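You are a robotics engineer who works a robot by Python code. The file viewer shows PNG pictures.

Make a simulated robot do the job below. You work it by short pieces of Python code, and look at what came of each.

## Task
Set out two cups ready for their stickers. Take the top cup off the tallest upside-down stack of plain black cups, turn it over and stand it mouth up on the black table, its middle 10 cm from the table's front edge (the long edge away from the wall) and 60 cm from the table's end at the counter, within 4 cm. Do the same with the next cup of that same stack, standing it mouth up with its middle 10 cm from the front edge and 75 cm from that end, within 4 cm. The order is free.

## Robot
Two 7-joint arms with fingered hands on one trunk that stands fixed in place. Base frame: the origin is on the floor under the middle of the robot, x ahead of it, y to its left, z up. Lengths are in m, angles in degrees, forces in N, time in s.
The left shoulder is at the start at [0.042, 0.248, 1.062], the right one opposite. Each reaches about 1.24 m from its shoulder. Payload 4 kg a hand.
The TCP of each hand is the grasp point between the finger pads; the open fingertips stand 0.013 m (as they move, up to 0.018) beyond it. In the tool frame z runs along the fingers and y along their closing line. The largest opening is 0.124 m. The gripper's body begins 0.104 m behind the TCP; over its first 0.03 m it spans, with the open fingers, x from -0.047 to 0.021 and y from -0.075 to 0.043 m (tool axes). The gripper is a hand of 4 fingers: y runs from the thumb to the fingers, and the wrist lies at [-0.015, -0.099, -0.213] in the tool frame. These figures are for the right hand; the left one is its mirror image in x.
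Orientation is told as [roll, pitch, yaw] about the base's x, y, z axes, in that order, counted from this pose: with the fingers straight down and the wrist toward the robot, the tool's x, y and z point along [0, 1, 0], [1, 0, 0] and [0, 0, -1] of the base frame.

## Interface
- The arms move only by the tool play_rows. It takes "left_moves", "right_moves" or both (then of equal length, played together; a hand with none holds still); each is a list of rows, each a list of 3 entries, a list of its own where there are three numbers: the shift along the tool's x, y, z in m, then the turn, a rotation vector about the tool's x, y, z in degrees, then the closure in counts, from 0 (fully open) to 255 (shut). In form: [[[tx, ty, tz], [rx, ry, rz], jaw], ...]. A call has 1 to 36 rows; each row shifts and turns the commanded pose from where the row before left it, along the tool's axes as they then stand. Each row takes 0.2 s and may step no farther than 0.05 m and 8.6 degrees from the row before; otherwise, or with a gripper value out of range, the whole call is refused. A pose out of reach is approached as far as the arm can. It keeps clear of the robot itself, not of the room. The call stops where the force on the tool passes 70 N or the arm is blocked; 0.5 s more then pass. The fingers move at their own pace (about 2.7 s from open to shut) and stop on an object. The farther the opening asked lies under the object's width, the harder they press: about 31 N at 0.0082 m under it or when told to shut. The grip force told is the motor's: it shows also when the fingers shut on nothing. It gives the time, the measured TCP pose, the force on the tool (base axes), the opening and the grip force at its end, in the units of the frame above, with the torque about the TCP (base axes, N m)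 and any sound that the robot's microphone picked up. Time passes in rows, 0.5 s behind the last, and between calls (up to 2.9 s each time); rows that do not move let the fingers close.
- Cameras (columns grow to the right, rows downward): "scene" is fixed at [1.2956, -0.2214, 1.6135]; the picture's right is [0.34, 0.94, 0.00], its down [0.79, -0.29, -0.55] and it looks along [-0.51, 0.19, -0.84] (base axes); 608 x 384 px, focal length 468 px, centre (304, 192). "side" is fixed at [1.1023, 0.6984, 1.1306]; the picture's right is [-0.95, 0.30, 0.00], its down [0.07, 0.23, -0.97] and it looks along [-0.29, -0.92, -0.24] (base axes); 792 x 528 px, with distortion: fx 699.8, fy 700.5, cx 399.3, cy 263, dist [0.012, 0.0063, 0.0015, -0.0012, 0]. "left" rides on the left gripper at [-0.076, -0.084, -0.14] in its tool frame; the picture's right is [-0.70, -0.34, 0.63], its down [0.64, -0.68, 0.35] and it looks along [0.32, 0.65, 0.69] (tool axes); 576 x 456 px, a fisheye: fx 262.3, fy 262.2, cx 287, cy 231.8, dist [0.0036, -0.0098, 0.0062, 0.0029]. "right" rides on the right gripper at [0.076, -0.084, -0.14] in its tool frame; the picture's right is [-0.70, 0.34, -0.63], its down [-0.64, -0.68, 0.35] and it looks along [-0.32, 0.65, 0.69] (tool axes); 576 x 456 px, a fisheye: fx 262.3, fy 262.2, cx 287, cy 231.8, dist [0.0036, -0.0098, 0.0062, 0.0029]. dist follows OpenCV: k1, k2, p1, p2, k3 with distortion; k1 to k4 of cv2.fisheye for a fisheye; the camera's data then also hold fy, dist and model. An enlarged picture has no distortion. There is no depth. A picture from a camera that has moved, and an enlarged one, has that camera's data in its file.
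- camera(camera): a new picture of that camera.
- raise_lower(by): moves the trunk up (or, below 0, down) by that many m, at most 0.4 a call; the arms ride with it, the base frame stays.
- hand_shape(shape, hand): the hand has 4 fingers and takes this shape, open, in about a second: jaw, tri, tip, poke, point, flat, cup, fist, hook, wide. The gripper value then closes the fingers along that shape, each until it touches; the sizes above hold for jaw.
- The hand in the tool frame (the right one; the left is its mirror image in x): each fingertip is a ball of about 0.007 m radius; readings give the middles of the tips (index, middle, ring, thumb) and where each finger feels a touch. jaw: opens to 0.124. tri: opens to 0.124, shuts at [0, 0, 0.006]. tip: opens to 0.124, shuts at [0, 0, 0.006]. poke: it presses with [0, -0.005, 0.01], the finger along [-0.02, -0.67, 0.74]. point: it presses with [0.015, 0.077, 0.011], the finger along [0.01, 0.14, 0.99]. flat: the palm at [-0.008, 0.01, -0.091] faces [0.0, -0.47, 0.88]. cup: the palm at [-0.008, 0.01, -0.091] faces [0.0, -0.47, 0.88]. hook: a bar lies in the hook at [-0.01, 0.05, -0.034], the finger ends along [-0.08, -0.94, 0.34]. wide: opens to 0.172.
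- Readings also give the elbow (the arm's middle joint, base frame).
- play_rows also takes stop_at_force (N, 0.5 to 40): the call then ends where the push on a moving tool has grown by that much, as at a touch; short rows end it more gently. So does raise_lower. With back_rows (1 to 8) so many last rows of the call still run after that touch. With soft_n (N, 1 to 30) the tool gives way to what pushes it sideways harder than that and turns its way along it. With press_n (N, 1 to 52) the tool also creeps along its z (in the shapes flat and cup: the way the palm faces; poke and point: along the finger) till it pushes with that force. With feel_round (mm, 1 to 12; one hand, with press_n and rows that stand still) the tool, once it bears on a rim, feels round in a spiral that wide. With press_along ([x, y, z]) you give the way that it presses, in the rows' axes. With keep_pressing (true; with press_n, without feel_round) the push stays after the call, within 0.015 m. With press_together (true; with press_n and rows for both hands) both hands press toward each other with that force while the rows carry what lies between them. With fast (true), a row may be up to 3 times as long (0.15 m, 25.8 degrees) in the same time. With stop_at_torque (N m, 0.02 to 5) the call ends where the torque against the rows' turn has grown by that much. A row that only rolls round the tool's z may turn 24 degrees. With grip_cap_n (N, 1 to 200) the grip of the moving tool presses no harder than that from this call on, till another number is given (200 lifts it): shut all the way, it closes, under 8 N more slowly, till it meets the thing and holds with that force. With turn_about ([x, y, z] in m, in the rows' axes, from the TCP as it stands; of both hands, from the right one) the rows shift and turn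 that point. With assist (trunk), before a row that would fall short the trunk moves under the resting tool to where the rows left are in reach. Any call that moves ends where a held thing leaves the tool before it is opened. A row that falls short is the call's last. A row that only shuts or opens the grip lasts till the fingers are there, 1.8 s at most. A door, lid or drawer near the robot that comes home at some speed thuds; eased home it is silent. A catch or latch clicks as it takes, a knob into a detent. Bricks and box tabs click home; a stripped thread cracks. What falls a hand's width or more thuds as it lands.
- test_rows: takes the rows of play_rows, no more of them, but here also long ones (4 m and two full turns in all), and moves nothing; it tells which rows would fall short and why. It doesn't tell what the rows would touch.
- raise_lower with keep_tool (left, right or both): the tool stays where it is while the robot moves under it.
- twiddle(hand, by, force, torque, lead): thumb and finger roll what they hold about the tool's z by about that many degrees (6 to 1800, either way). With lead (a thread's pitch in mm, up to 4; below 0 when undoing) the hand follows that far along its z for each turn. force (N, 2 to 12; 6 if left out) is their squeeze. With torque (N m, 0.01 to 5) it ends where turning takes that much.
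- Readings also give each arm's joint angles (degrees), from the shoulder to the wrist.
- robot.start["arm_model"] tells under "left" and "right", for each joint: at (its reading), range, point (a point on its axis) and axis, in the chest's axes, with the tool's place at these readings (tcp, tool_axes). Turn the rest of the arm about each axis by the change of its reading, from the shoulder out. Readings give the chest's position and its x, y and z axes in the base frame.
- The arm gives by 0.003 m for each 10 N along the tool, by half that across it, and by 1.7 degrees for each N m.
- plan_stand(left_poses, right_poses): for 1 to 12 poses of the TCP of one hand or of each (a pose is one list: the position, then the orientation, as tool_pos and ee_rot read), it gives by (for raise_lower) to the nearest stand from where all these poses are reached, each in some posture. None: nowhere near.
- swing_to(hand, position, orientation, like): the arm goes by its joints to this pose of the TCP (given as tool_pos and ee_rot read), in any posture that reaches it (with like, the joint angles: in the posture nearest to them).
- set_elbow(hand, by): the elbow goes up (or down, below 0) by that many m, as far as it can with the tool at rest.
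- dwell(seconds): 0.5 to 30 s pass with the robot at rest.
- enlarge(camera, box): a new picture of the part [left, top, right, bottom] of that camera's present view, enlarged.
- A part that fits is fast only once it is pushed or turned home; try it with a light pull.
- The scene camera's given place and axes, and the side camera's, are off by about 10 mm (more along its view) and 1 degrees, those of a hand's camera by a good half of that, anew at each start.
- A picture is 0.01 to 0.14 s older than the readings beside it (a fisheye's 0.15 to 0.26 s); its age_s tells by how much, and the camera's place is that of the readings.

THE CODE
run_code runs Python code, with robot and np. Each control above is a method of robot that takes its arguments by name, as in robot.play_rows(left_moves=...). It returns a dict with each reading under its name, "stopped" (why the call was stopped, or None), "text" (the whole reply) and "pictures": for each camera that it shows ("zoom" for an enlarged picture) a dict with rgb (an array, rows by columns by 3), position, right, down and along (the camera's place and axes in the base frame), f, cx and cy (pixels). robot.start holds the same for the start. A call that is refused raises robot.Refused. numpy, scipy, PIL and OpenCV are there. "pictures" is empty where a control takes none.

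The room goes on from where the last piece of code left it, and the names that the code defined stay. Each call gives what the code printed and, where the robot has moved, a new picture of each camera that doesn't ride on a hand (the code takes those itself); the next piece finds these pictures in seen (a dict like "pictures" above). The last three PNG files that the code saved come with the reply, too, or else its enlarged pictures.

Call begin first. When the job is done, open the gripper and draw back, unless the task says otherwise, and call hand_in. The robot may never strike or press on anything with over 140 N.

Request:
begin()

```text
The code runs in /workdir/runs/start0.
time: 0.0
left_tool_pos: [0.7807, 0.2432, 1.0803]
left_ee_rot: [0.1, 0.0, 0.1]
left_ft_force: [-0.1, -0.2, -0.4]
left_ft_torque: [0.01, -0.03, 0.0]
left_gripper_width: 0.1237
left_gripper_force: 0.0
left_shape: jaw
left_fingertips: [[-0.0079, 0.0686, 0.0055], [0.0094, 0.069, 0.0059], [0.0256, 0.0701, 0.0], [0.0002, -0.068, 0.0011]]
left_joint angles: [77.9, 30.8, -29.2, 103.9, 44.5, -114.6, 35.6]
left_elbow: [0.4783, 0.4999, 0.9292]
right_tool_pos: [0.5807, -0.3743, 1.054]
right_ee_rot: [0.0, 0.0, 0.0]
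right_ft_force: [0.7, -0.4, 0.6]
right_ft_torque: [-0.02, 0.02, -0.01]
right_gripper_width: 0.1239
right_gripper_force: 0.1
right_shape: jaw
right_fingertips: [[0.0077, 0.0687, 0.0054], [-0.0087, 0.0686, 0.0056], [-0.0261, 0.0702, 0.001], [0.0007, -0.0694, 0.001]]
right_joint angles: [68.0, 61.4, -22.3, 128.5, 70.1, -107.8, 46.3]
right_elbow: [0.2837, -0.6991, 0.9565]
trunk travel left (down, up): [-0.225, 0.253]
chest position: [0.0074, -0.0014, 1.0653]
chest axes: [[0.9874, 0.0, -0.1582], [0.0002, 1.0, 0.0014], [0.1582, -0.0014, 0.9874]]
at 0 s; pictures: scene, side
```

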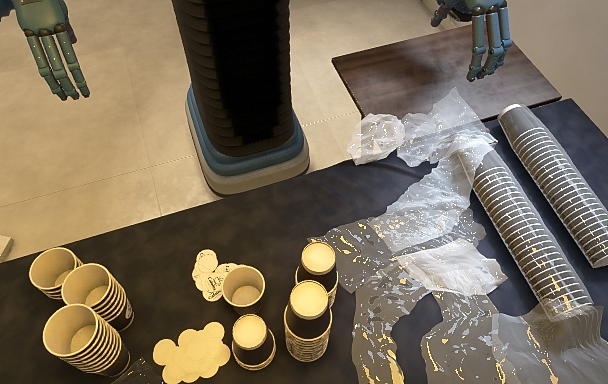

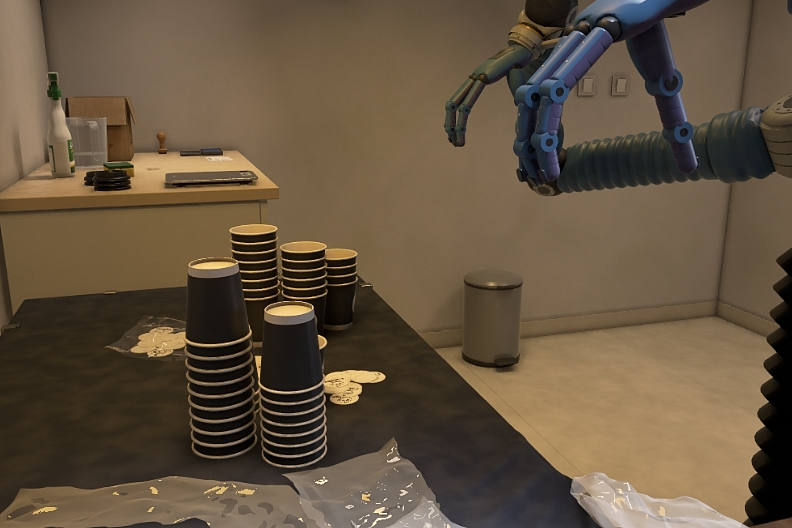

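```python
import cv2, json
from PIL import Image
print(robot.start.keys())
for k,v in robot.start['pictures'].items():
    print(k,{a:b for a,b in v.items() if a!='rgb'})
print(robot.start['arm_model'])
def save(p,name,scale=1):
    im=Image.fromarray(np.asarray(p['rgb']).astype(np.uint8))
    if scale!=1: im=im.resize((int(im.width*scale),int(im.height*scale)),Image.LANCZOS)
    im.save(name)
r=robot.camera(camera='left'); L0=r['pictures']['left']; save(L0,'l.png',1.5)
r=robot.camera(camera='right'); R0=r['pictures']['right']; save(R0,'r.png',1.5)
save(robot.start['pictures']['scene'],'s.png',2)
print({a:b for a,b in R0.items() if a!='rgb'})
```

```text
dict_keys(['stopped', 'text', 'time', 'left_tool_pos', 'left_ee_rot', 'left_ft_force', 'left_ft_torque', 'left_gripper_width', 'left_gripper_force', 'left_shape', 'left_fingertips', 'left_joint angles', 'left_elbow', 'right_tool_pos', 'right_ee_rot', 'right_ft_force', 'right_ft_torque', 'right_gripper_width', 'right_gripper_force', 'right_shape', 'right_fingertips', 'right_joint angles', 'right_elbow', 'trunk travel left (down, up)', 'chest position', 'chest axes', 'pictures', 'arm_model'])
scene {'position': array([ 1.2956, -0.2214,  1.6135]), 'right': array([0.3412, 0.94  , 0.    ]), 'down': array([ 0.7873, -0.2858, -0.5464]), 'along': array([-0.5136,  0.1865, -0.8375]), 'f': 468.1, 'cx': 304.0, 'cy': 192.0, 'age_s': 0.072}
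right {'position': array([ 0.4975, -0.2984,  1.1928]), 'right': array([ 0.3377, -0.696 ,  0.6337]), 'down': array([-0.682 , -0.6449, -0.3449]), 'along': array([ 0.6487, -0.3157, -0.6925]), 'f': 262.3, 'cx': 287.0, 'cy': 231.8, 'fy': 262.2, 'dist': array([ 0.0036, -0.0098,  0.0062,  0.0029]), 'model': 'fisheye', 'age_s': 0.17}
left {'position': array([0.6959, 0.1666, 1.2198]), 'right': array([-0.3384, -0.6961, -0.6332]), 'down': array([-0.6819,  0.6451, -0.3447]), 'along': array([ 0.6485,  0.3152, -0.693 ]), 'f': 262.3, 'cx': 287.0, 'cy': 231.8, 'fy': 262.2, 'dist': array([ 0.0036, -0.0098,  0.0062,  0.0029]), 'model': 'fisheye', 'age_s': 0.187}
side {'position': array([1.1023, 0.6984, 1.1306]), 'right': array([-0.9534,  0.3016,  0.    ]), 'down': array([ 0.0734,  0.2321, -0.9699]), 'along': array([-0.2925, -0.9247, -0.2435]), 'f': 699.8, 'cx': 399.3, 'cy': 263.0, 'fy': 700.5, 'dist': array([ 0.012 ,  0.0063,  0.0015, -0.0012,  0.    ]), 'model': 'radial', 'age_s': 0.095}
{'left': {'at': [77.86, 30.84, -29.18, 103.87, 44.48, -114.56, 35.62], 'range': [[-66.0, 170.0], [-23.0, 147.0], [-147.0, 147.0], [2.0, 144.0], [-164.0, 164.0], [-115.0, 115.0], [-172.0, 172.0]], 'point': [[0.0342, 0.1642, 0.0011], [0.0342, 0.2495, 0.001], [0.1653, 0.3294, -0.0266], [0.4867, 0.5006, -0.0615], [0.5525, 0.434, 0.0656], [0.6209, 0.2616, 0.3342], [0.6607, 0.2615, 0.2962]], 'axis': [[-0.0002, -1.0, 0.0013], [0.2051, 0.0013, 0.9787], [-0.8404, -0.5123, 0.1768], [0.3379, -0.7504, -0.568], [-0.2098, 0.5283, -0.8228], [-0.4018, -0.8137, -0.42], [-0.7235, 0.001, 0.6903]], 'slides': [False, False, False, False, False, False, False], 'tcp': [0.7533, 0.2463, 0.1399], 'tool_axes': [[-0.0003, 1.0, -0.0017], [0.9867, 0.0005, 0.1624], [0.1624, -0.0016, -0.9867]]}, 'right': {'at': [68.01, 61.39, -22.33, 128.53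, 70.07, -107.81, 46.34], 'range': [[-66.0, 170.0], [-23.0, 147.0], [-147.0, 147.0], [2.0, 144.0], [-164.0, 164.0], [-115.0, 115.0], [-172.0, 172.0]], 'point': [[0.0341, -0.1613, 0.0016], [0.0341, -0.2466, 0.0017], [0.1034, -0.3836, -0.0257], [0.2892, -0.6966, -0.0628], [0.3525, -0.6116, 0.0542], [0.4286, -0.3864, 0.2778], [0.4683, -0.3865, 0.2398]], 'axis': [[-0.0002, -1.0, 0.0013], [-0.3696, -0.0012, -0.9292], [0.4447, -0.8783, -0.1758], [-0.6142, -0.4419, 0.6538], [0.233, 0.69, 0.6853], [0.4993, -0.6896, 0.5246], [0.7233, -0.0016, -0.6906]], 'slides': [False, False, False, False, False, False, False], 'tcp': [0.5609, -0.3718, 0.0835], 'tool_axes': [[0.0003, 1.0, -0.0019], [0.9868, 0.0, 0.162], [0.162, -0.002, -0.9868]]}}
{'position': array([ 0.4975, -0.2984,  1.1928]), 'right': array([ 0.3377, -0.696 ,  0.6337]), 'down': array([-0.682 , -0.6449, -0.3449]), 'along': array([ 0.6487, -0.3157, -0.6925]), 'f': 262.3, 'cx': 287.0, 'cy': 231.8, 'fy': 262.2, 'dist': array([ 0.0036, -0.0098,  0.0062,  0.0029]), 'model': 'fisheye', 'age_s': 0.17}
at 0 s; pictures: l.png, r.png, s.png
```

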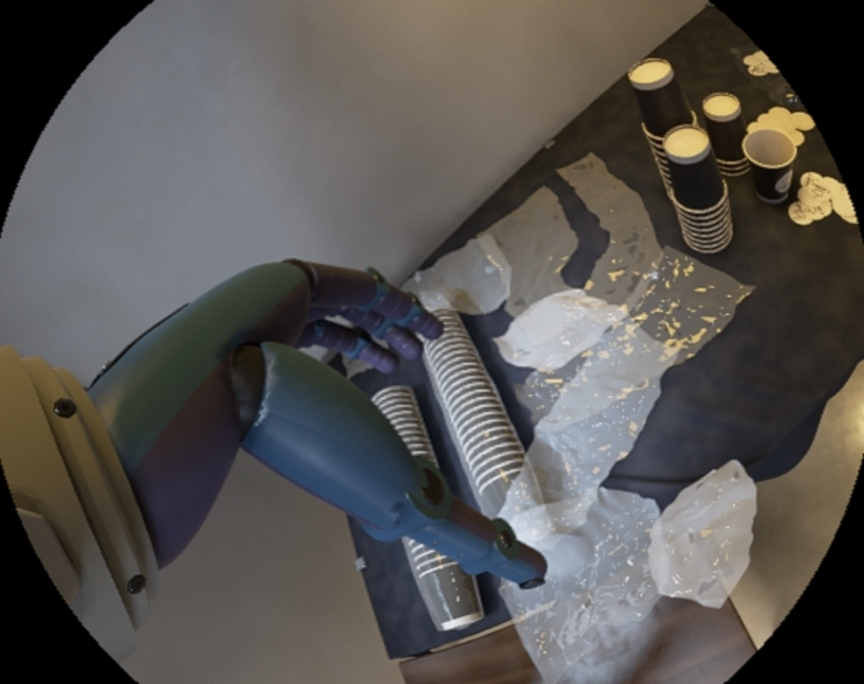

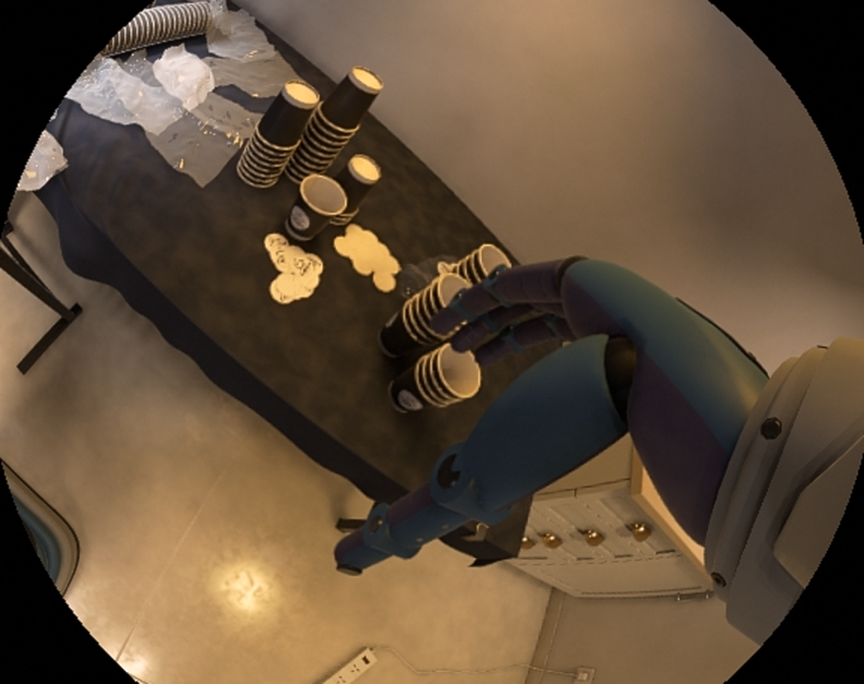

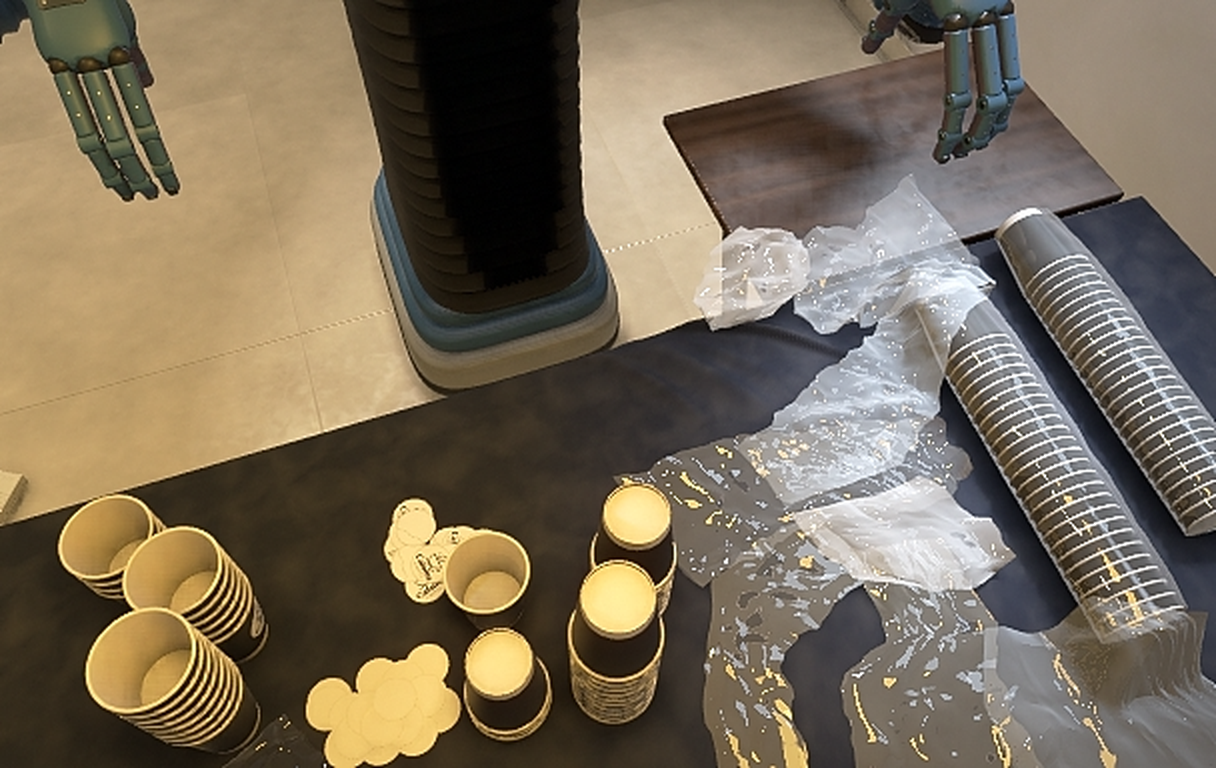

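```python
def ray(p,u,v):
    f=p['f']; fy=p.get('fy',f); m=p.get('model')
    x=(u-p['cx'])/f; y=(v-p['cy'])/fy
    if m=='fisheye':
        k=p['dist']; thd=np.hypot(x,y); th=thd
        for _ in range(20):
            th=thd/(1+k[0]*th**2+k[1]*th**4+k[2]*th**6+k[3]*th**8)
        d=np.array([np.sin(th)*x/max(thd,1e-9),np.sin(th)*y/max(thd,1e-9),np.cos(th)])
    elif m=='radial':
        K=np.array([[f,0,p['cx']],[0,fy,p['cy']],[0,0,1]])
        q=cv2.undistortPoints(np.array([[[u,v]]],float),K,np.array(p['dist']))[0,0]
        d=np.array([q[0],q[1],1])
    else: d=np.array([x,y,1])
    d=d[0]*np.array(p['right'])+d[1]*np.array(p['down'])+d[2]*np.array(p['along'])
    return np.array(p['position'],float),d/np.linalg.norm(d)
def proj(p,X):
    X=np.atleast_2d(np.array(X,float))-np.array(p['position'])
    c=np.stack([X@np.array(p['right']),X@np.array(p['down']),X@np.array(p['along'])],1)
    f=p['f']; fy=p.get('fy',f); m=p.get('model')
    if m=='fisheye':
        k=p['dist']; r=np.hypot(c[:,0],c[:,1]); th=np.arctan2(r,c[:,2])
        thd=th*(1+k[0]*th**2+k[1]*th**4+k[2]*th**6+k[3]*th**8)
        x=thd*c[:,0]/np.maximum(r,1e-9); y=thd*c[:,1]/np.maximum(r,1e-9)
    else:
        x=c[:,0]/c[:,2]; y=c[:,1]/c[:,2]
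        if m=='radial':
            k1,k2,p1,p2,k3=p['dist']; r2=x*x+y*y; s=1+k1*r2+k2*r2**2+k3*r2**3
            x,y=x*s+2*p1*x*y+p2*(r2+2*x*x), y*s+p1*(r2+2*y*y)+2*p2*x*y
    return np.stack([p['cx']+f*x,p['cy']+fy*y],1)
def onz(p,u,v,z):
    o,d=ray(p,u,v); return o+d*(z-o[2])/d[2]
def tri(obs):
    A=np.zeros((3,3)); b=np.zeros(3); rs=[]
    for p,u,v in obs:
        o,d=ray(p,u,v); M=np.eye(3)-np.outer(d,d); A+=M; b+=M@o; rs.append((o,M))
    X=np.linalg.solve(A,b)
    return X,[round(float(np.linalg.norm(M@(X-o))),4) for o,M in rs]
np.set_printoptions(precision=4,suppress=True)
S0=robot.start['pictures']['scene']; D0=robot.start['pictures']['side']
print(tri([(S0,309,298),(D0,213,264),(L0,651/1.5,73/1.5),(R0,367/1.5,80/1.5)]))
print(tri([(S0,318.5,257),(D0,289,309),(L0,686/1.5,142/1.5),(R0,302/1.5,93/1.5)]))
print(tri([(S0,249.5,330),(L0,722/1.5,106/1.5),(R0,365/1.5,168/1.5)]))
print(tri([(S0,243.5,286),(L0,769/1.5,148/1.5),(R0,323/1.5,195/1.5)]))
z1=robot.enlarge(camera='side',box=[150,230,370,480])['pictures']['zoom']; save(z1,'z1.png')
z2=robot.enlarge(camera='scene',box=[170,220,370,384])['pictures']['zoom']; save(z2,'z2.png')
z3=robot.enlarge(camera='side',box=[0,180,420,400])['pictures']['zoom']; save(z3,'z3.png')
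print(z1['rgb'].shape,{a:b for a,b in z1.items() if a!='rgb'})
```

```text
(array([ 1.0628, -0.1281,  0.9279]), [0.0036, 0.0075, 0.0053, 0.0018])
(array([ 0.9836, -0.0813,  0.8807]), [0.0036, 0.0066, 0.0047, 0.0019])
(array([ 1.0377, -0.2248,  0.8176]), [0.003, 0.0044, 0.0045])
(array([ 0.9479, -0.2129,  0.7925]), [0.0023, 0.0036, 0.0035])
(524, 792, 3) {'position': array([1.1023, 0.6984, 1.1306]), 'right': array([-0.9534,  0.3016,  0.    ]), 'down': array([ 0.0734,  0.2321, -0.9699]), 'along': array([-0.2925, -0.9247, -0.2435]), 'f': 1470.6, 'cx': 687.7, 'cy': 69.3, 'age_s': 0.095}
at 0 s; pictures: z1.png, z2.png, z3.png
```

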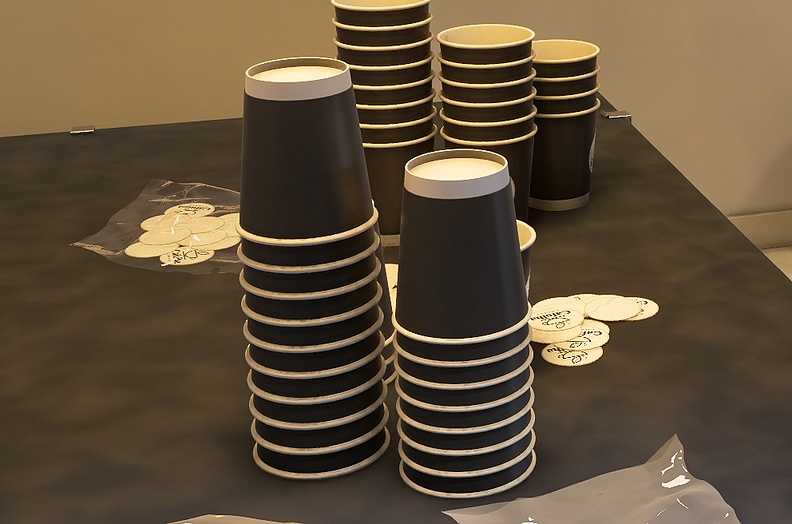

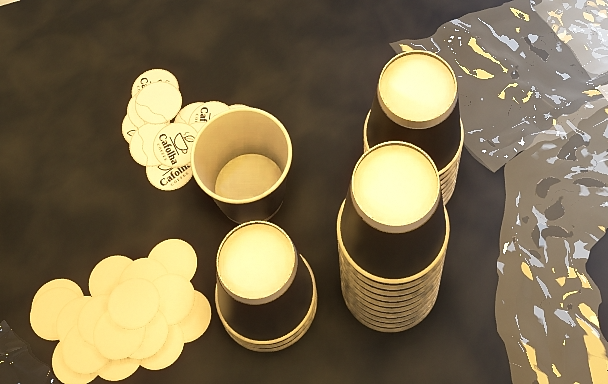

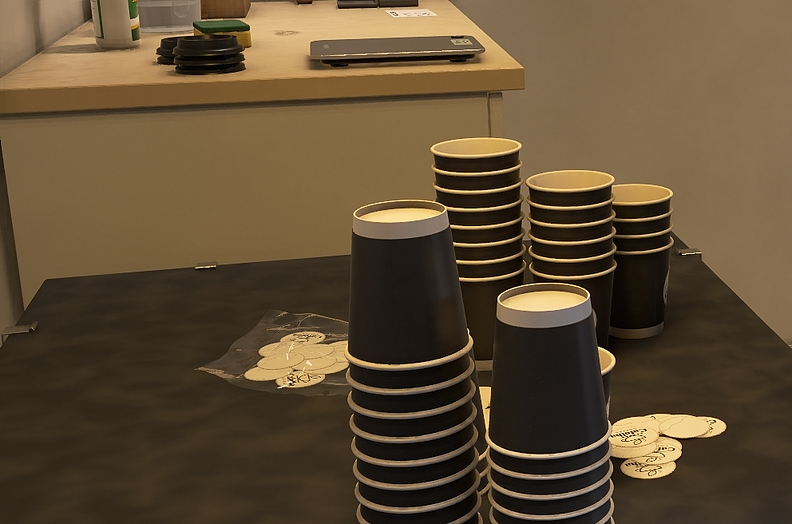

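```python
print('rim bottom', onz(z1,320,455,0.70), onz(z1,467,473,0.70))
for z in (0.69,0.70,0.71):
    print(z)
    print(' front scene',[onz(S0,u,v,z) for u,v in [(5,261),(100,233),(220,199),(300,176),(345,162)]])
    print(' front side',[onz(D0,u,v,z) for u,v in [(372,286),(436,349),(500,413),(570,478)]])
    print(' end side',[onz(z3,u,v,z) for u,v in [(46,279),(206,266),(345,255),(674,234)]])
z4=robot.enlarge(camera='right',box=[230,280,430,420])['pictures']['zoom']; save(z4,'z1.png')
z5=robot.enlarge(camera='right',box=[130,30,300,220])['pictures']['zoom']; save(z5,'z2.png')
z6=robot.enlarge(camera='side',box=[320,240,460,340])['pictures']['zoom']; save(z6,'z3.png')
```

```text
rim bottom [ 1.0721 -0.1139  0.7   ] [ 0.9931 -0.0671  0.7   ]
0.69
 front scene [array([ 0.6764, -0.6802,  0.69  ]), array([ 0.6767, -0.4803,  0.69  ]), array([ 0.6807, -0.2066,  0.69  ]), array([ 0.6827, -0.0091,  0.69  ]), array([0.6809, 0.1091, 0.69  ])]
 front side [array([ 0.6976, -0.788 ,  0.69  ]), array([ 0.697 , -0.3717,  0.69  ]), array([ 0.6978, -0.1144,  0.69  ]), array([0.6927, 0.0621, 0.69  ])]
 end side [array([ 1.4307, -0.9138,  0.69  ]), array([ 1.2622, -0.9148,  0.69  ]), array([ 1.1064, -0.9144,  0.69  ]), array([ 0.705 , -0.8892,  0.69  ])]
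0.7
 front scene [array([ 0.6832, -0.6752,  0.7   ]), array([ 0.6834, -0.4775,  0.7   ]), array([ 0.6874, -0.2068,  0.7   ]), array([ 0.6893, -0.0114,  0.7   ]), array([0.6875, 0.1055, 0.7   ])]
 front side [array([ 0.7068, -0.7542,  0.7   ]), array([ 0.7062, -0.3474,  0.7   ]), array([ 0.707 , -0.0959,  0.7   ]), array([0.702 , 0.0766, 0.7   ])]
 end side [array([ 1.4232, -0.8772,  0.7   ]), array([ 1.2585, -0.8782,  0.7   ]), array([ 1.1063, -0.8778,  0.7   ]), array([ 0.714 , -0.8532,  0.7   ])]
0.71
 front scene [array([ 0.6899, -0.6702,  0.71  ]), array([ 0.6901, -0.4747,  0.71  ]), array([ 0.694 , -0.2069,  0.71  ]), array([ 0.696 , -0.0137,  0.71  ]), array([0.6942, 0.1019, 0.71  ])]
 front side [array([ 0.716 , -0.7205,  0.71  ]), array([ 0.7154, -0.3231,  0.71  ]), array([ 0.7162, -0.0775,  0.71  ]), array([0.7113, 0.091 , 0.71  ])]
 end side [array([ 1.4158, -0.8406,  0.71  ]), array([ 1.2549, -0.8416,  0.71  ]), array([ 1.1062, -0.8412,  0.71  ]), array([ 0.723 , -0.8172,  0.71  ])]
at 0 s; pictures: z1.png, z2.png, z3.png
```

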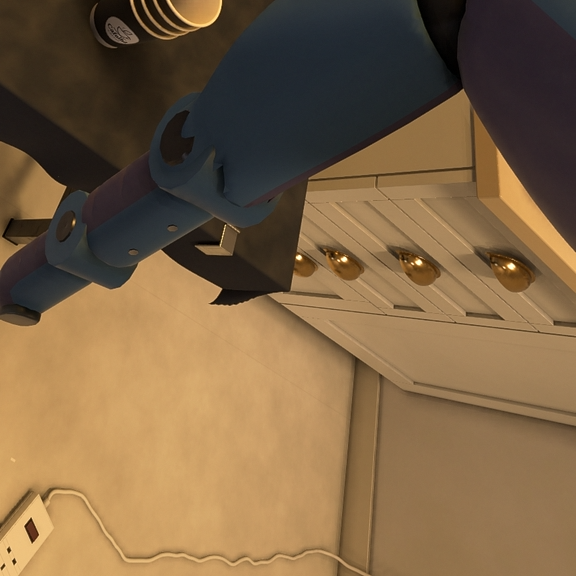

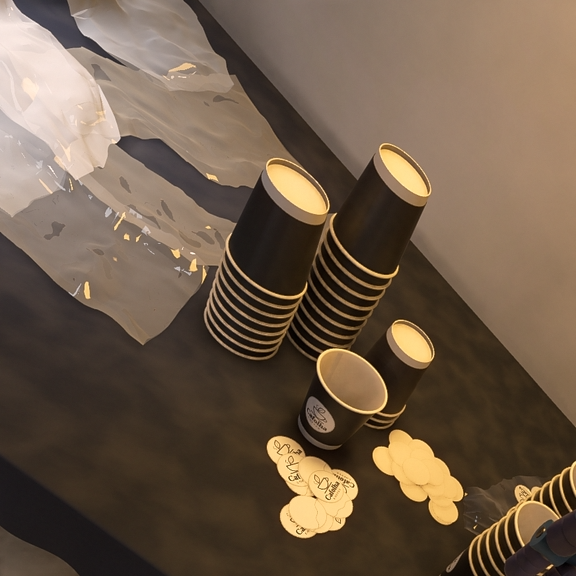

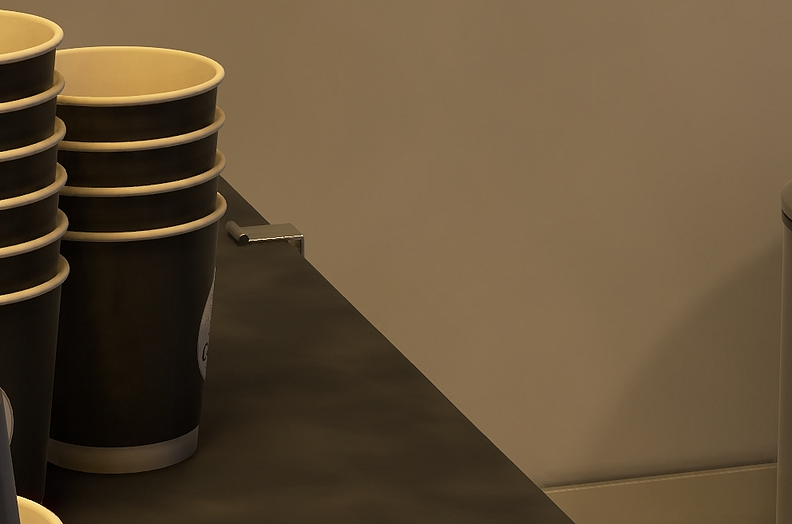

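```python
from scipy.spatial.transform import Rotation as Rot
RB=np.array([[0,1,0],[1,0,0],[0,0,-1]],float).T
def R_of(rpy): return Rot.from_euler('xyz',rpy,degrees=True).as_matrix()@RB
def rpy_of(R): return Rot.from_matrix(R@RB.T).as_euler('xyz',degrees=True)
ST=dict(robot.start); JAW={'left':0,'right':0}
def upd(r):
    for k,v in r.items():
        if k not in('pictures',): ST[k]=v
    return r
def pose(h): return np.array(ST[h+'_tool_pos'],float),R_of(ST[h+'_ee_rot'])
def mkrows(p0,R0_,p1,R1,jaw,step=0.03,ang=6,n=None):
    rv=Rot.from_matrix(R0_.T@R1).as_rotvec(); a=np.degrees(np.linalg.norm(rv))
    if n is None: n=max(1,int(np.ceil(np.linalg.norm(p1-p0)/step)),int(np.ceil(a/ang)))
    rows=[]; R=R0_.copy(); dR=Rot.from_rotvec(rv/n).as_matrix()
    for i in range(n):
        rows.append([(R.T@((p1-p0)/n)).tolist(),np.degrees(rv/n).tolist(),int(jaw)]); R=R@dR
    return rows
def show(h):
    print(h,'pos',ST[h+'_tool_pos'],'rot',ST[h+'_ee_rot'],'F',ST[h+'_ft_force'],'w',ST[h+'_gripper_width'],'gf',ST[h+'_gripper_force'],'q',ST[h+'_joint angles'],'elb',ST[h+'_elbow'],'stopped',ST.get('stopped'))
def path(h,wps,jaw=None,step=0.03,ang=6):
    p,R=pose(h); rows=[]
    for q,Q in wps:
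        q=np.array(q,float); Q=R if Q is None else (R_of(Q) if np.ndim(Q)==1 else Q)
        rows+=mkrows(p,R,q,Q,JAW[h] if jaw is None else jaw,step,ang); p,R=q,Q
    return rows
def go(h,p,R=None,jaw=None,step=0.03,ang=6,quiet=False,**kw):
    if jaw is not None: JAW[h]=jaw
    rows=path(h,[(p,R)],None,step,ang)
    while rows:
        r=upd(robot.play_rows(**{h+'_moves':rows[:36]},**kw)); rows=rows[36:]
        if r['stopped']: break
    if not quiet: show(h)
    return r
def test(h,wps):
    rows=path(h,wps,step=0.045,ang=8)
    if len(rows)>36: rows=path(h,wps,step=0.15,ang=25)
    r=robot.test_rows(**{h+'_moves':rows}); print(r['text']); return r
def snap(c,name=None,scale=1.5):
    p=robot.camera(camera=c)['pictures'][c]
    if c in('left','right'): p['tool']=pose(c)
    if name: save(p,name,scale)
    return p
def zoom(c,box,name=None):
    p=robot.enlarge(camera=c,box=[int(b) for b in box])['pictures']['zoom']
    if c in('left','right'): p['tool']=pose(c)
    if name: save(p,name)
    return p
L0['tool']=pose('left'); R0['tool']=pose('right')
test('right',[([0.70,-0.60,1.08],[0,0,-80])])
```

```text
every row is in reach
right fingertips at the last pose, as now bent (base frame): [[0.719, -0.666, 1.077], [0.702, -0.669, 1.077], [0.685, -0.673, 1.082], [0.687, -0.531, 1.081]]
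at 0 s; pictures: scene, side
```

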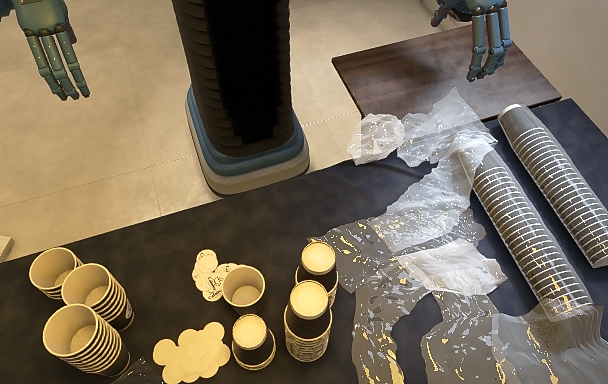

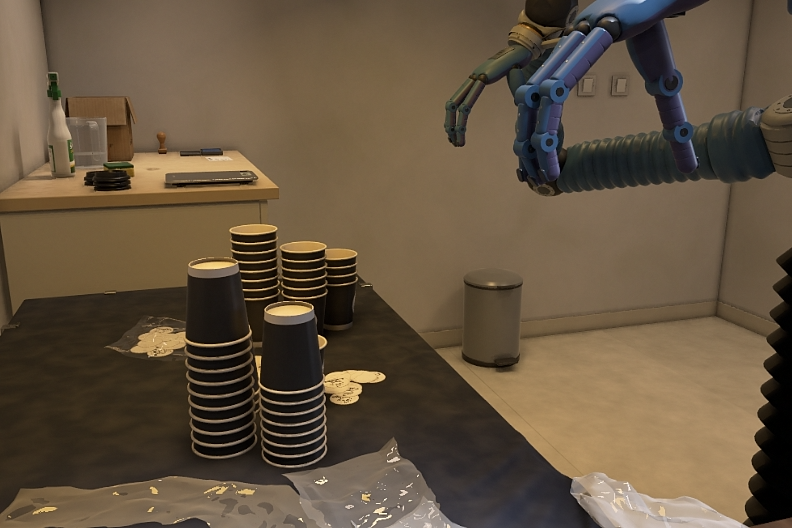

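```python
go('right',[0.70,-0.62,1.08],[0,0,-50])
R1=snap('right','r.png')
```

```text
right pos [0.7014, -0.6215, 1.0786] rot [0.0, 0.4, -50.0] F [0.0, -0.6, -0.6] w 0.1239 gf 0.0 q [81.0, 67.3, -39.0, 100.9, 49.6, -112.1, 60.6] elb [0.2587, -0.7198, 1.0235] stopped None
at 3 s; pictures: scene, side, r.png
```

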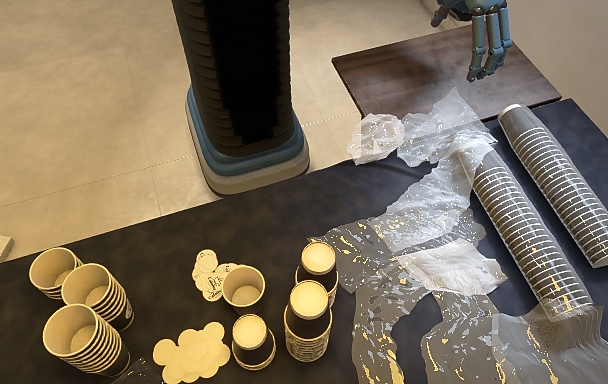

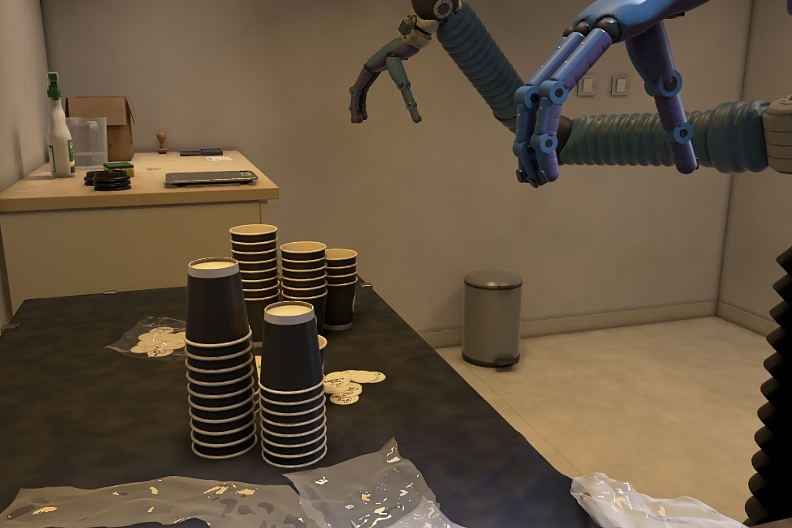

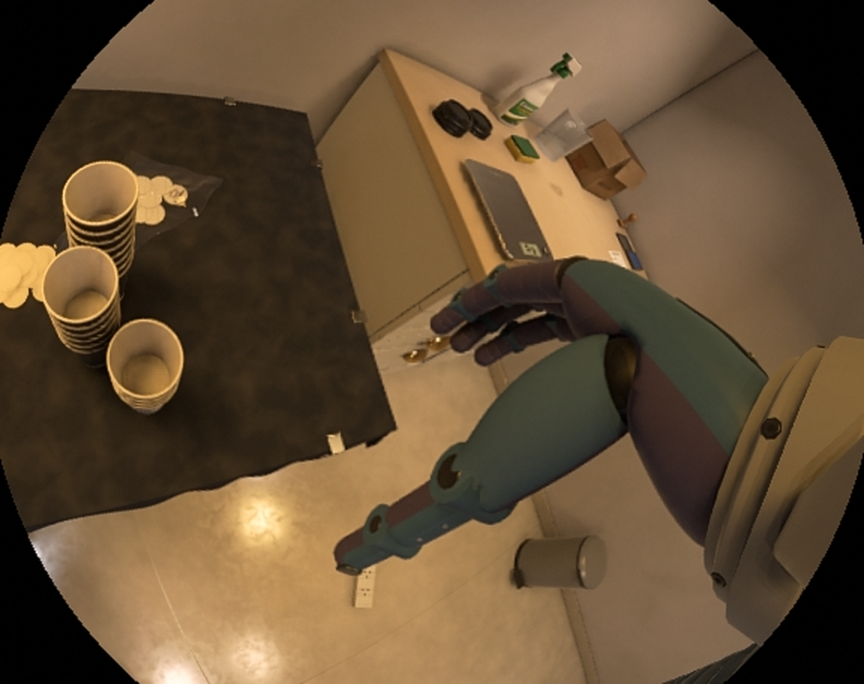

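```python
Z1=zoom('right',[170,170,310,330],'z1.png')
go('right',[0.84,-0.76,1.03],[0,0,-50])
R2=snap('right','r.png')
```

```text
right pos [0.8369, -0.7589, 1.0342] rot [-0.1, -0.4, -49.9] F [-0.2, -1.0, -0.7] w 0.1239 gf 0.1 q [86.2, 58.9, -43.7, 70.7, 40.3, -94.9, 44.4] elb [0.331, -0.6812, 1.0237] stopped None
at 5 s; pictures: scene, side, z1.png, r.png
```

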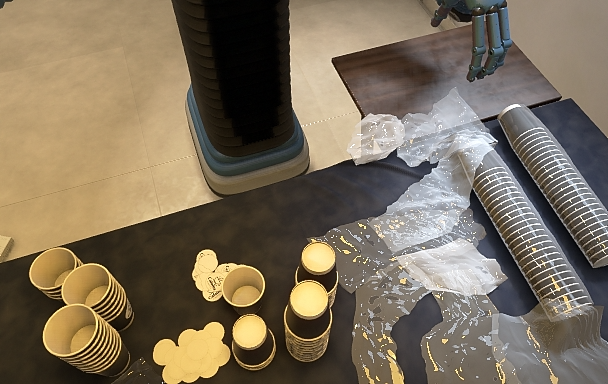

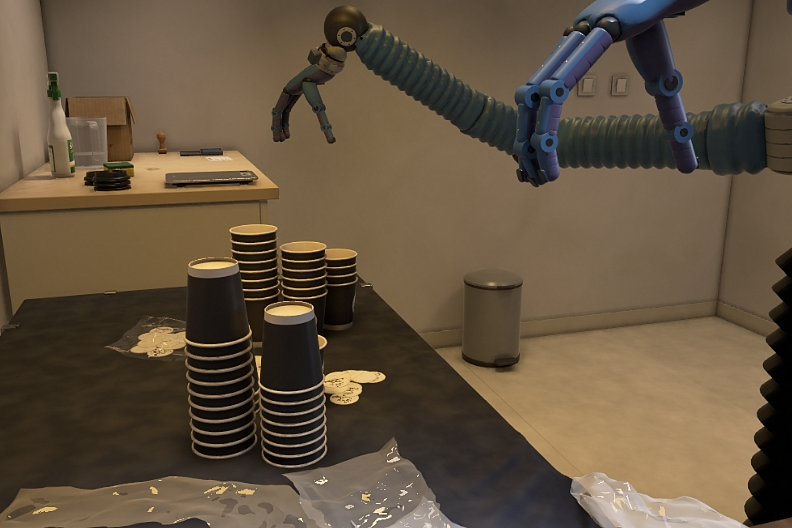

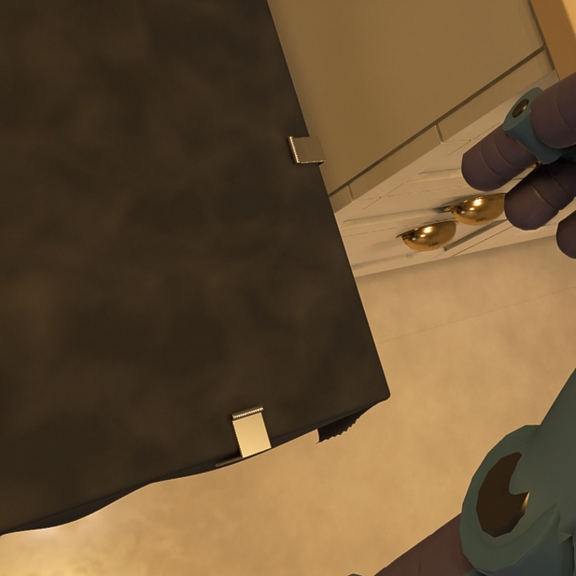

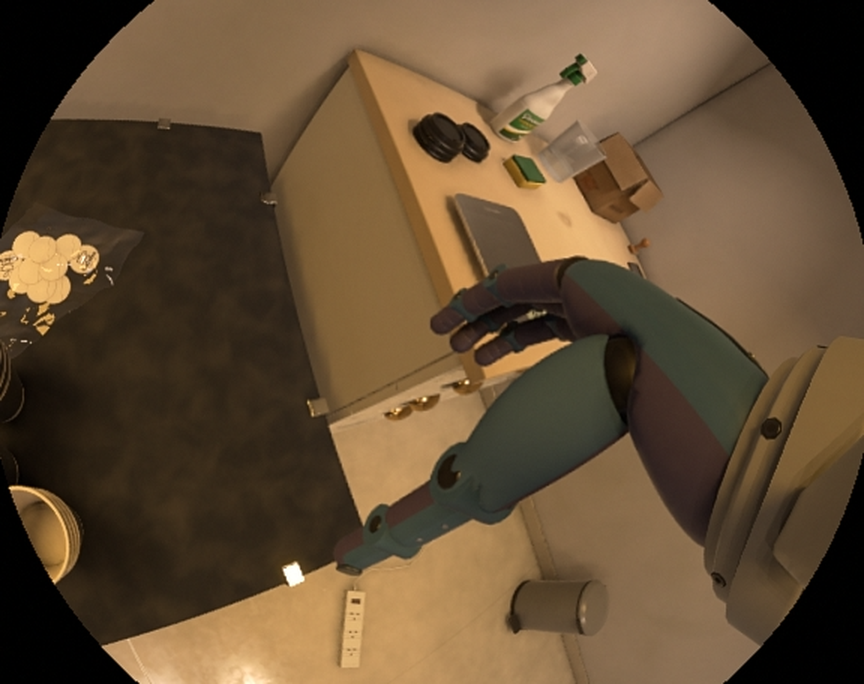

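```python
Z2=zoom('right',[160,245,280,410],'z1.png')
k=1/1.5
print('front clip',tri([(R1,336*k,443*k),(R2,293*k,574*k),(z4,225,240),(z6,270,231)]))
print('front clip',tri([(R1,336*k,443*k),(R2,293*k,574*k),(z4,225,240)]))
print('end clip',tri([(R1,358*k,316*k),(R2,317*k,407*k)]))
print('end clip2',tri([(R1,316*k,163*k),(R2,268*k,198*k),(z3,206,265)]))
print('far corner',tri([(R1,307*k,113*k),(R2,261*k,133*k),(z3,46,279)]))
for z in (0.69,0.70,0.71):
    print(z,'corner',onz(Z1,389,397,z),'end',onz(Z1,268,0,z),onz(Z1,340,235,z),'front',onz(Z1,271,447,z),onz(Z1,150,483,z))
    print('   R2 end',onz(R2,329*k,425*k,z),onz(R2,355*k,508*k,z),'front',onz(R2,200*k,617*k,z),onz(R2,320*k,568*k,z))
go('right',[0.80,-0.50,1.08],[0,0,-20])
go('right',[0.95,-0.27,1.04],[0,0,0])
R3=snap('right','r.png')
```

```text
front clip (array([ 0.7151, -0.7767,  0.6971]), [0.0043, 0.0035, 0.0091, 0.0019])
front clip (array([ 0.7154, -0.7789,  0.6923]), [0.0046, 0.004, 0.0082])
end clip (array([ 0.907 , -0.8849,  0.7029]), [0.0003, 0.0003])
end clip2 (array([ 1.2581, -0.8886,  0.6969]), [0.0007, 0.0013, 0.0019])
far corner (array([ 1.4266, -0.8973,  0.694 ]), [0.0015, 0.0021, 0.0009])
0.69 corner [ 0.7059 -0.9019  0.69  ] end [ 1.0457 -0.9043  0.69  ] [ 0.8373 -0.9032  0.69  ] front [ 0.6996 -0.7961  0.69  ] [ 0.703  -0.7127  0.69  ]
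   R2 end [ 0.881  -0.9011  0.69  ] [ 0.7614 -0.8985  0.69  ] front [ 0.7018 -0.6518  0.69  ] [ 0.7046 -0.8191  0.69  ]
0.7 corner [ 0.7059 -0.8944  0.7   ] end [ 1.0393 -0.8968  0.7   ] [ 0.8348 -0.8957  0.7   ] front [ 0.6997 -0.7907  0.7   ] [ 0.7031 -0.7089  0.7   ]
   R2 end [ 0.8802 -0.8957  0.7   ] [ 0.7631 -0.8932  0.7   ] front [ 0.7047 -0.6516  0.7   ] [ 0.7075 -0.8155  0.7   ]
0.71 corner [ 0.7059 -0.887   0.71  ] end [ 1.0328 -0.8893  0.71  ] [ 0.8323 -0.8882  0.71  ] front [ 0.6998 -0.7852  0.71  ] [ 0.7031 -0.705   0.71  ]
   R2 end [ 0.8794 -0.8904  0.71  ] [ 0.7647 -0.8879  0.71  ] front [ 0.7076 -0.6515  0.71  ] [ 0.7103 -0.8118  0.71  ]
right pos [0.8018, -0.4989, 1.0801] rot [0.0, -0.3, -20.3] F [-0.5, -0.9, 0.2] w 0.1239 gf 0.1 q [84.5, 55.1, -41.2, 94.8, 53.3, -101.2, 41.2] elb [0.3543, -0.6621, 1.0132] stopped None
right pos [0.9484, -0.2684, 1.0409] rot [0.1, 0.1, 0.3] F [0.3, -0.6, -0.1] w 0.1239 gf 0.0 q [89.6, 32.4, -48.9, 77.7, 50.9, -91.4, 30.4] elb [0.4947, -0.5042, 1.0132] stopped None
at 11 s; pictures: scene, side, z1.png, r.png
```

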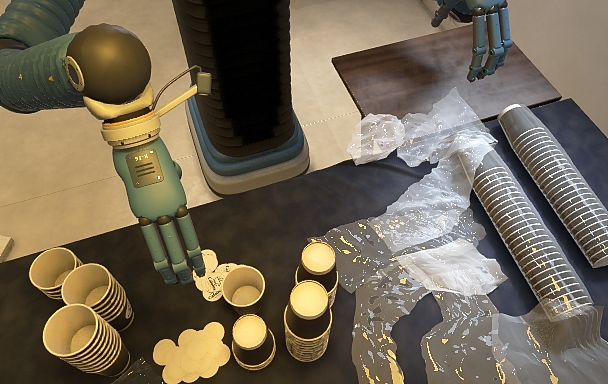

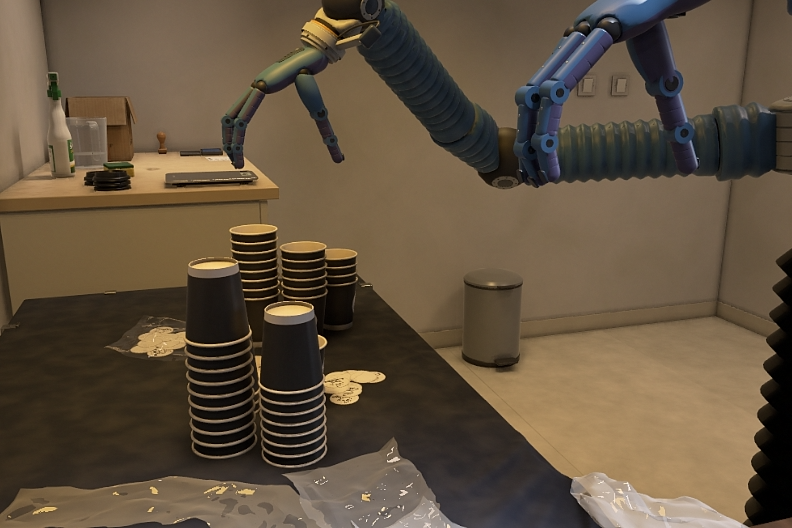

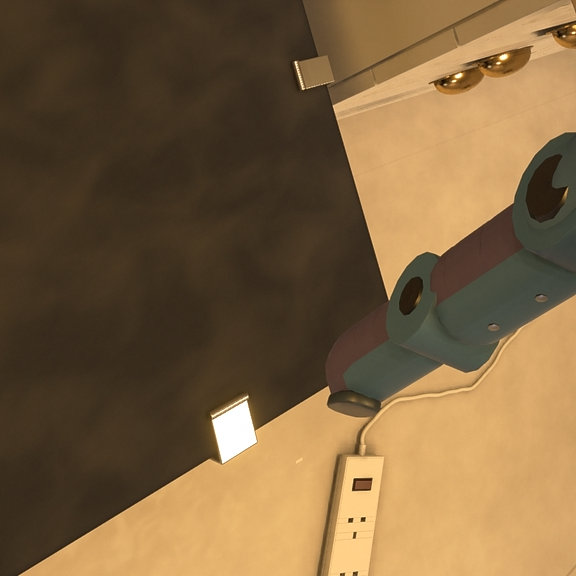

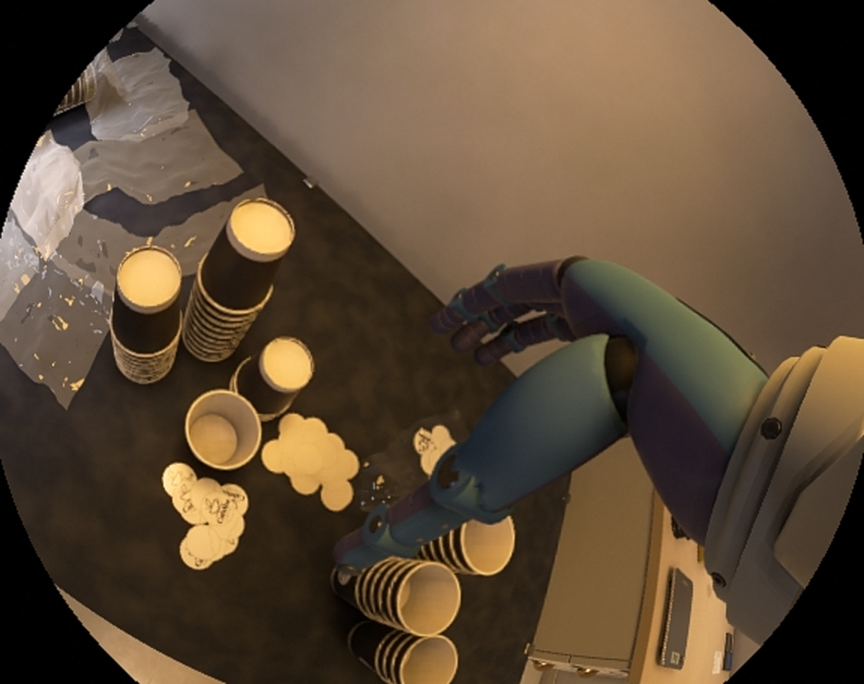

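```python
TOP=np.array([1.063,-0.128,0.928])
def zoomat(c,X,half,name=None):
    p=snap(c) ; u,v=proj(p,X)[0]
    H,W=p['rgb'].shape[:2]
    return zoom(c,[max(0,u-half),max(0,v-half),min(W,u+half),min(H,v+half)],name),p
V=[]
V.append(zoomat('right',TOP,48,'z1.png'))
go('right',[1.03,-0.17,1.02],[0,0,35])
V.append(zoomat('right',TOP,55,'z2.png'))
go('right',[1.063,-0.128,1.0],[0,0,0])
V.append(zoomat('right',TOP,60,'z3.png'))
```

```text
right pos [1.0313, -0.1699, 1.0197] rot [0.1, 0.4, 34.6] F [0.4, 0.0, 0.0] w 0.1239 gf 0.0 q [93.0, 18.9, -47.1, 53.7, 64.3, -81.3, -9.1] elb [0.5442, -0.3926, 1.0306] stopped None
right pos [1.0618, -0.1301, 0.9999] rot [0.2, 0.0, 0.0] F [0.6, -0.2, -0.5] w 0.1239 gf 0.0 q [94.4, 14.1, -54.0, 51.9, 45.2, -80.7, 28.3] elb [0.5532, -0.347, 1.0429] stopped None
at 15 s; pictures: scene, side, z1.png, z2.png, z3.png
```

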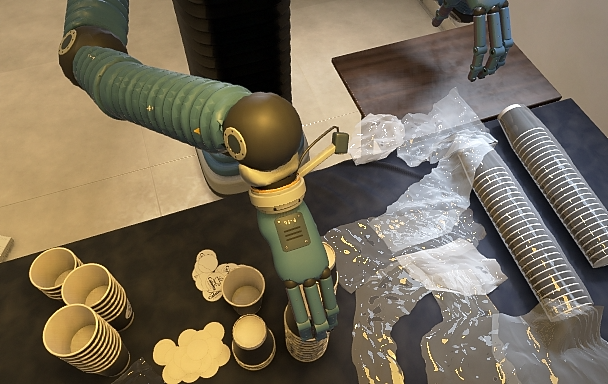

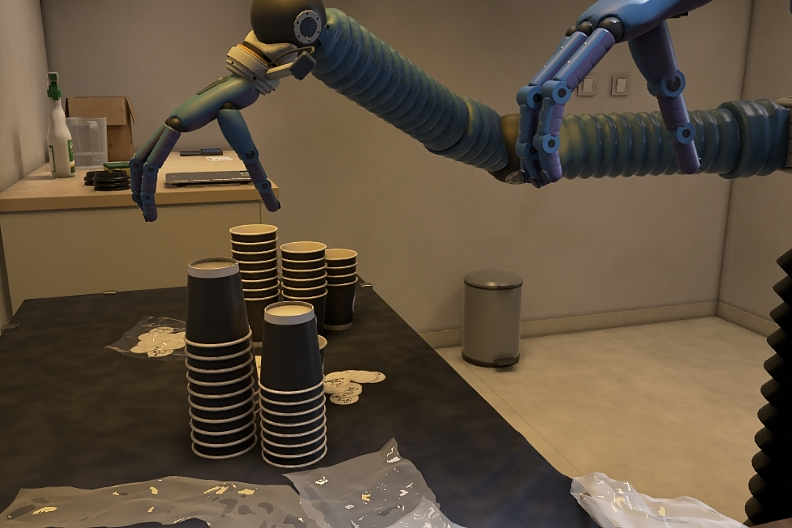

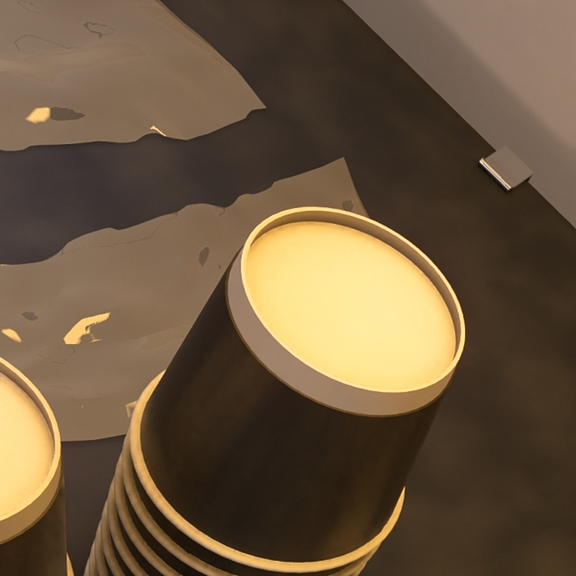

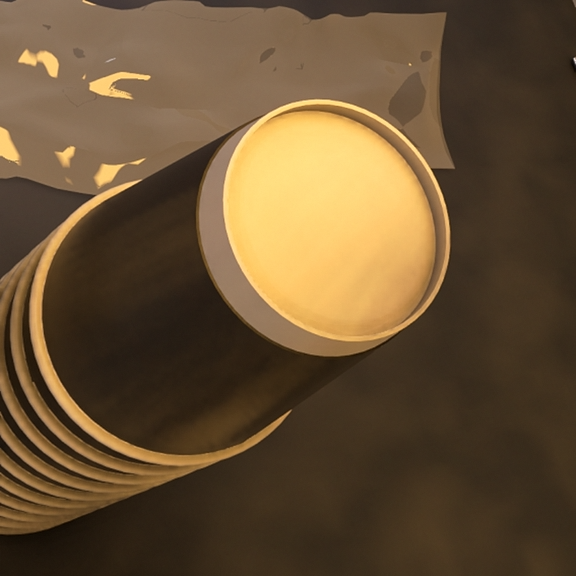

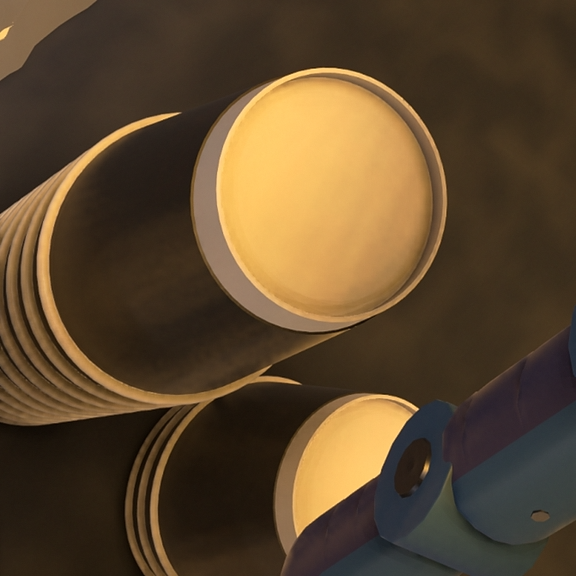

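```python
SD1=zoom('side',[110,100,330,400]); save(SD1,'z3.png')
go('right',[1.03,-0.10,1.01],[0,0,-35])
V.append(zoomat('right',TOP,60,'z1.png'))
go('right',[1.0,-0.128,1.0],[0,-25,10])
V.append(zoomat('right',TOP,60,'z2.png'))
```

```text
right pos [1.0293, -0.0985, 1.0102] rot [0.3, -0.2, -34.8] F [0.6, 0.1, -0.1] w 0.1239 gf 0.0 q [95.9, 10.2, -58.1, 54.3, 32.2, -98.3, 63.5] elb [0.5599, -0.3142, 1.0546] stopped None
right pos [0.9993, -0.1309, 1.0001] rot [-0.4, -25.0, 10.1] F [-0.7, -0.4, -1.2] w 0.1239 gf 0.1 q [85.3, 30.2, -57.3, 85.4, 36.8, -63.9, 39.1] elb [0.4987, -0.4857, 0.9717] stopped None
at 19 s; pictures: scene, side, z3.png, z1.png, z2.png
```

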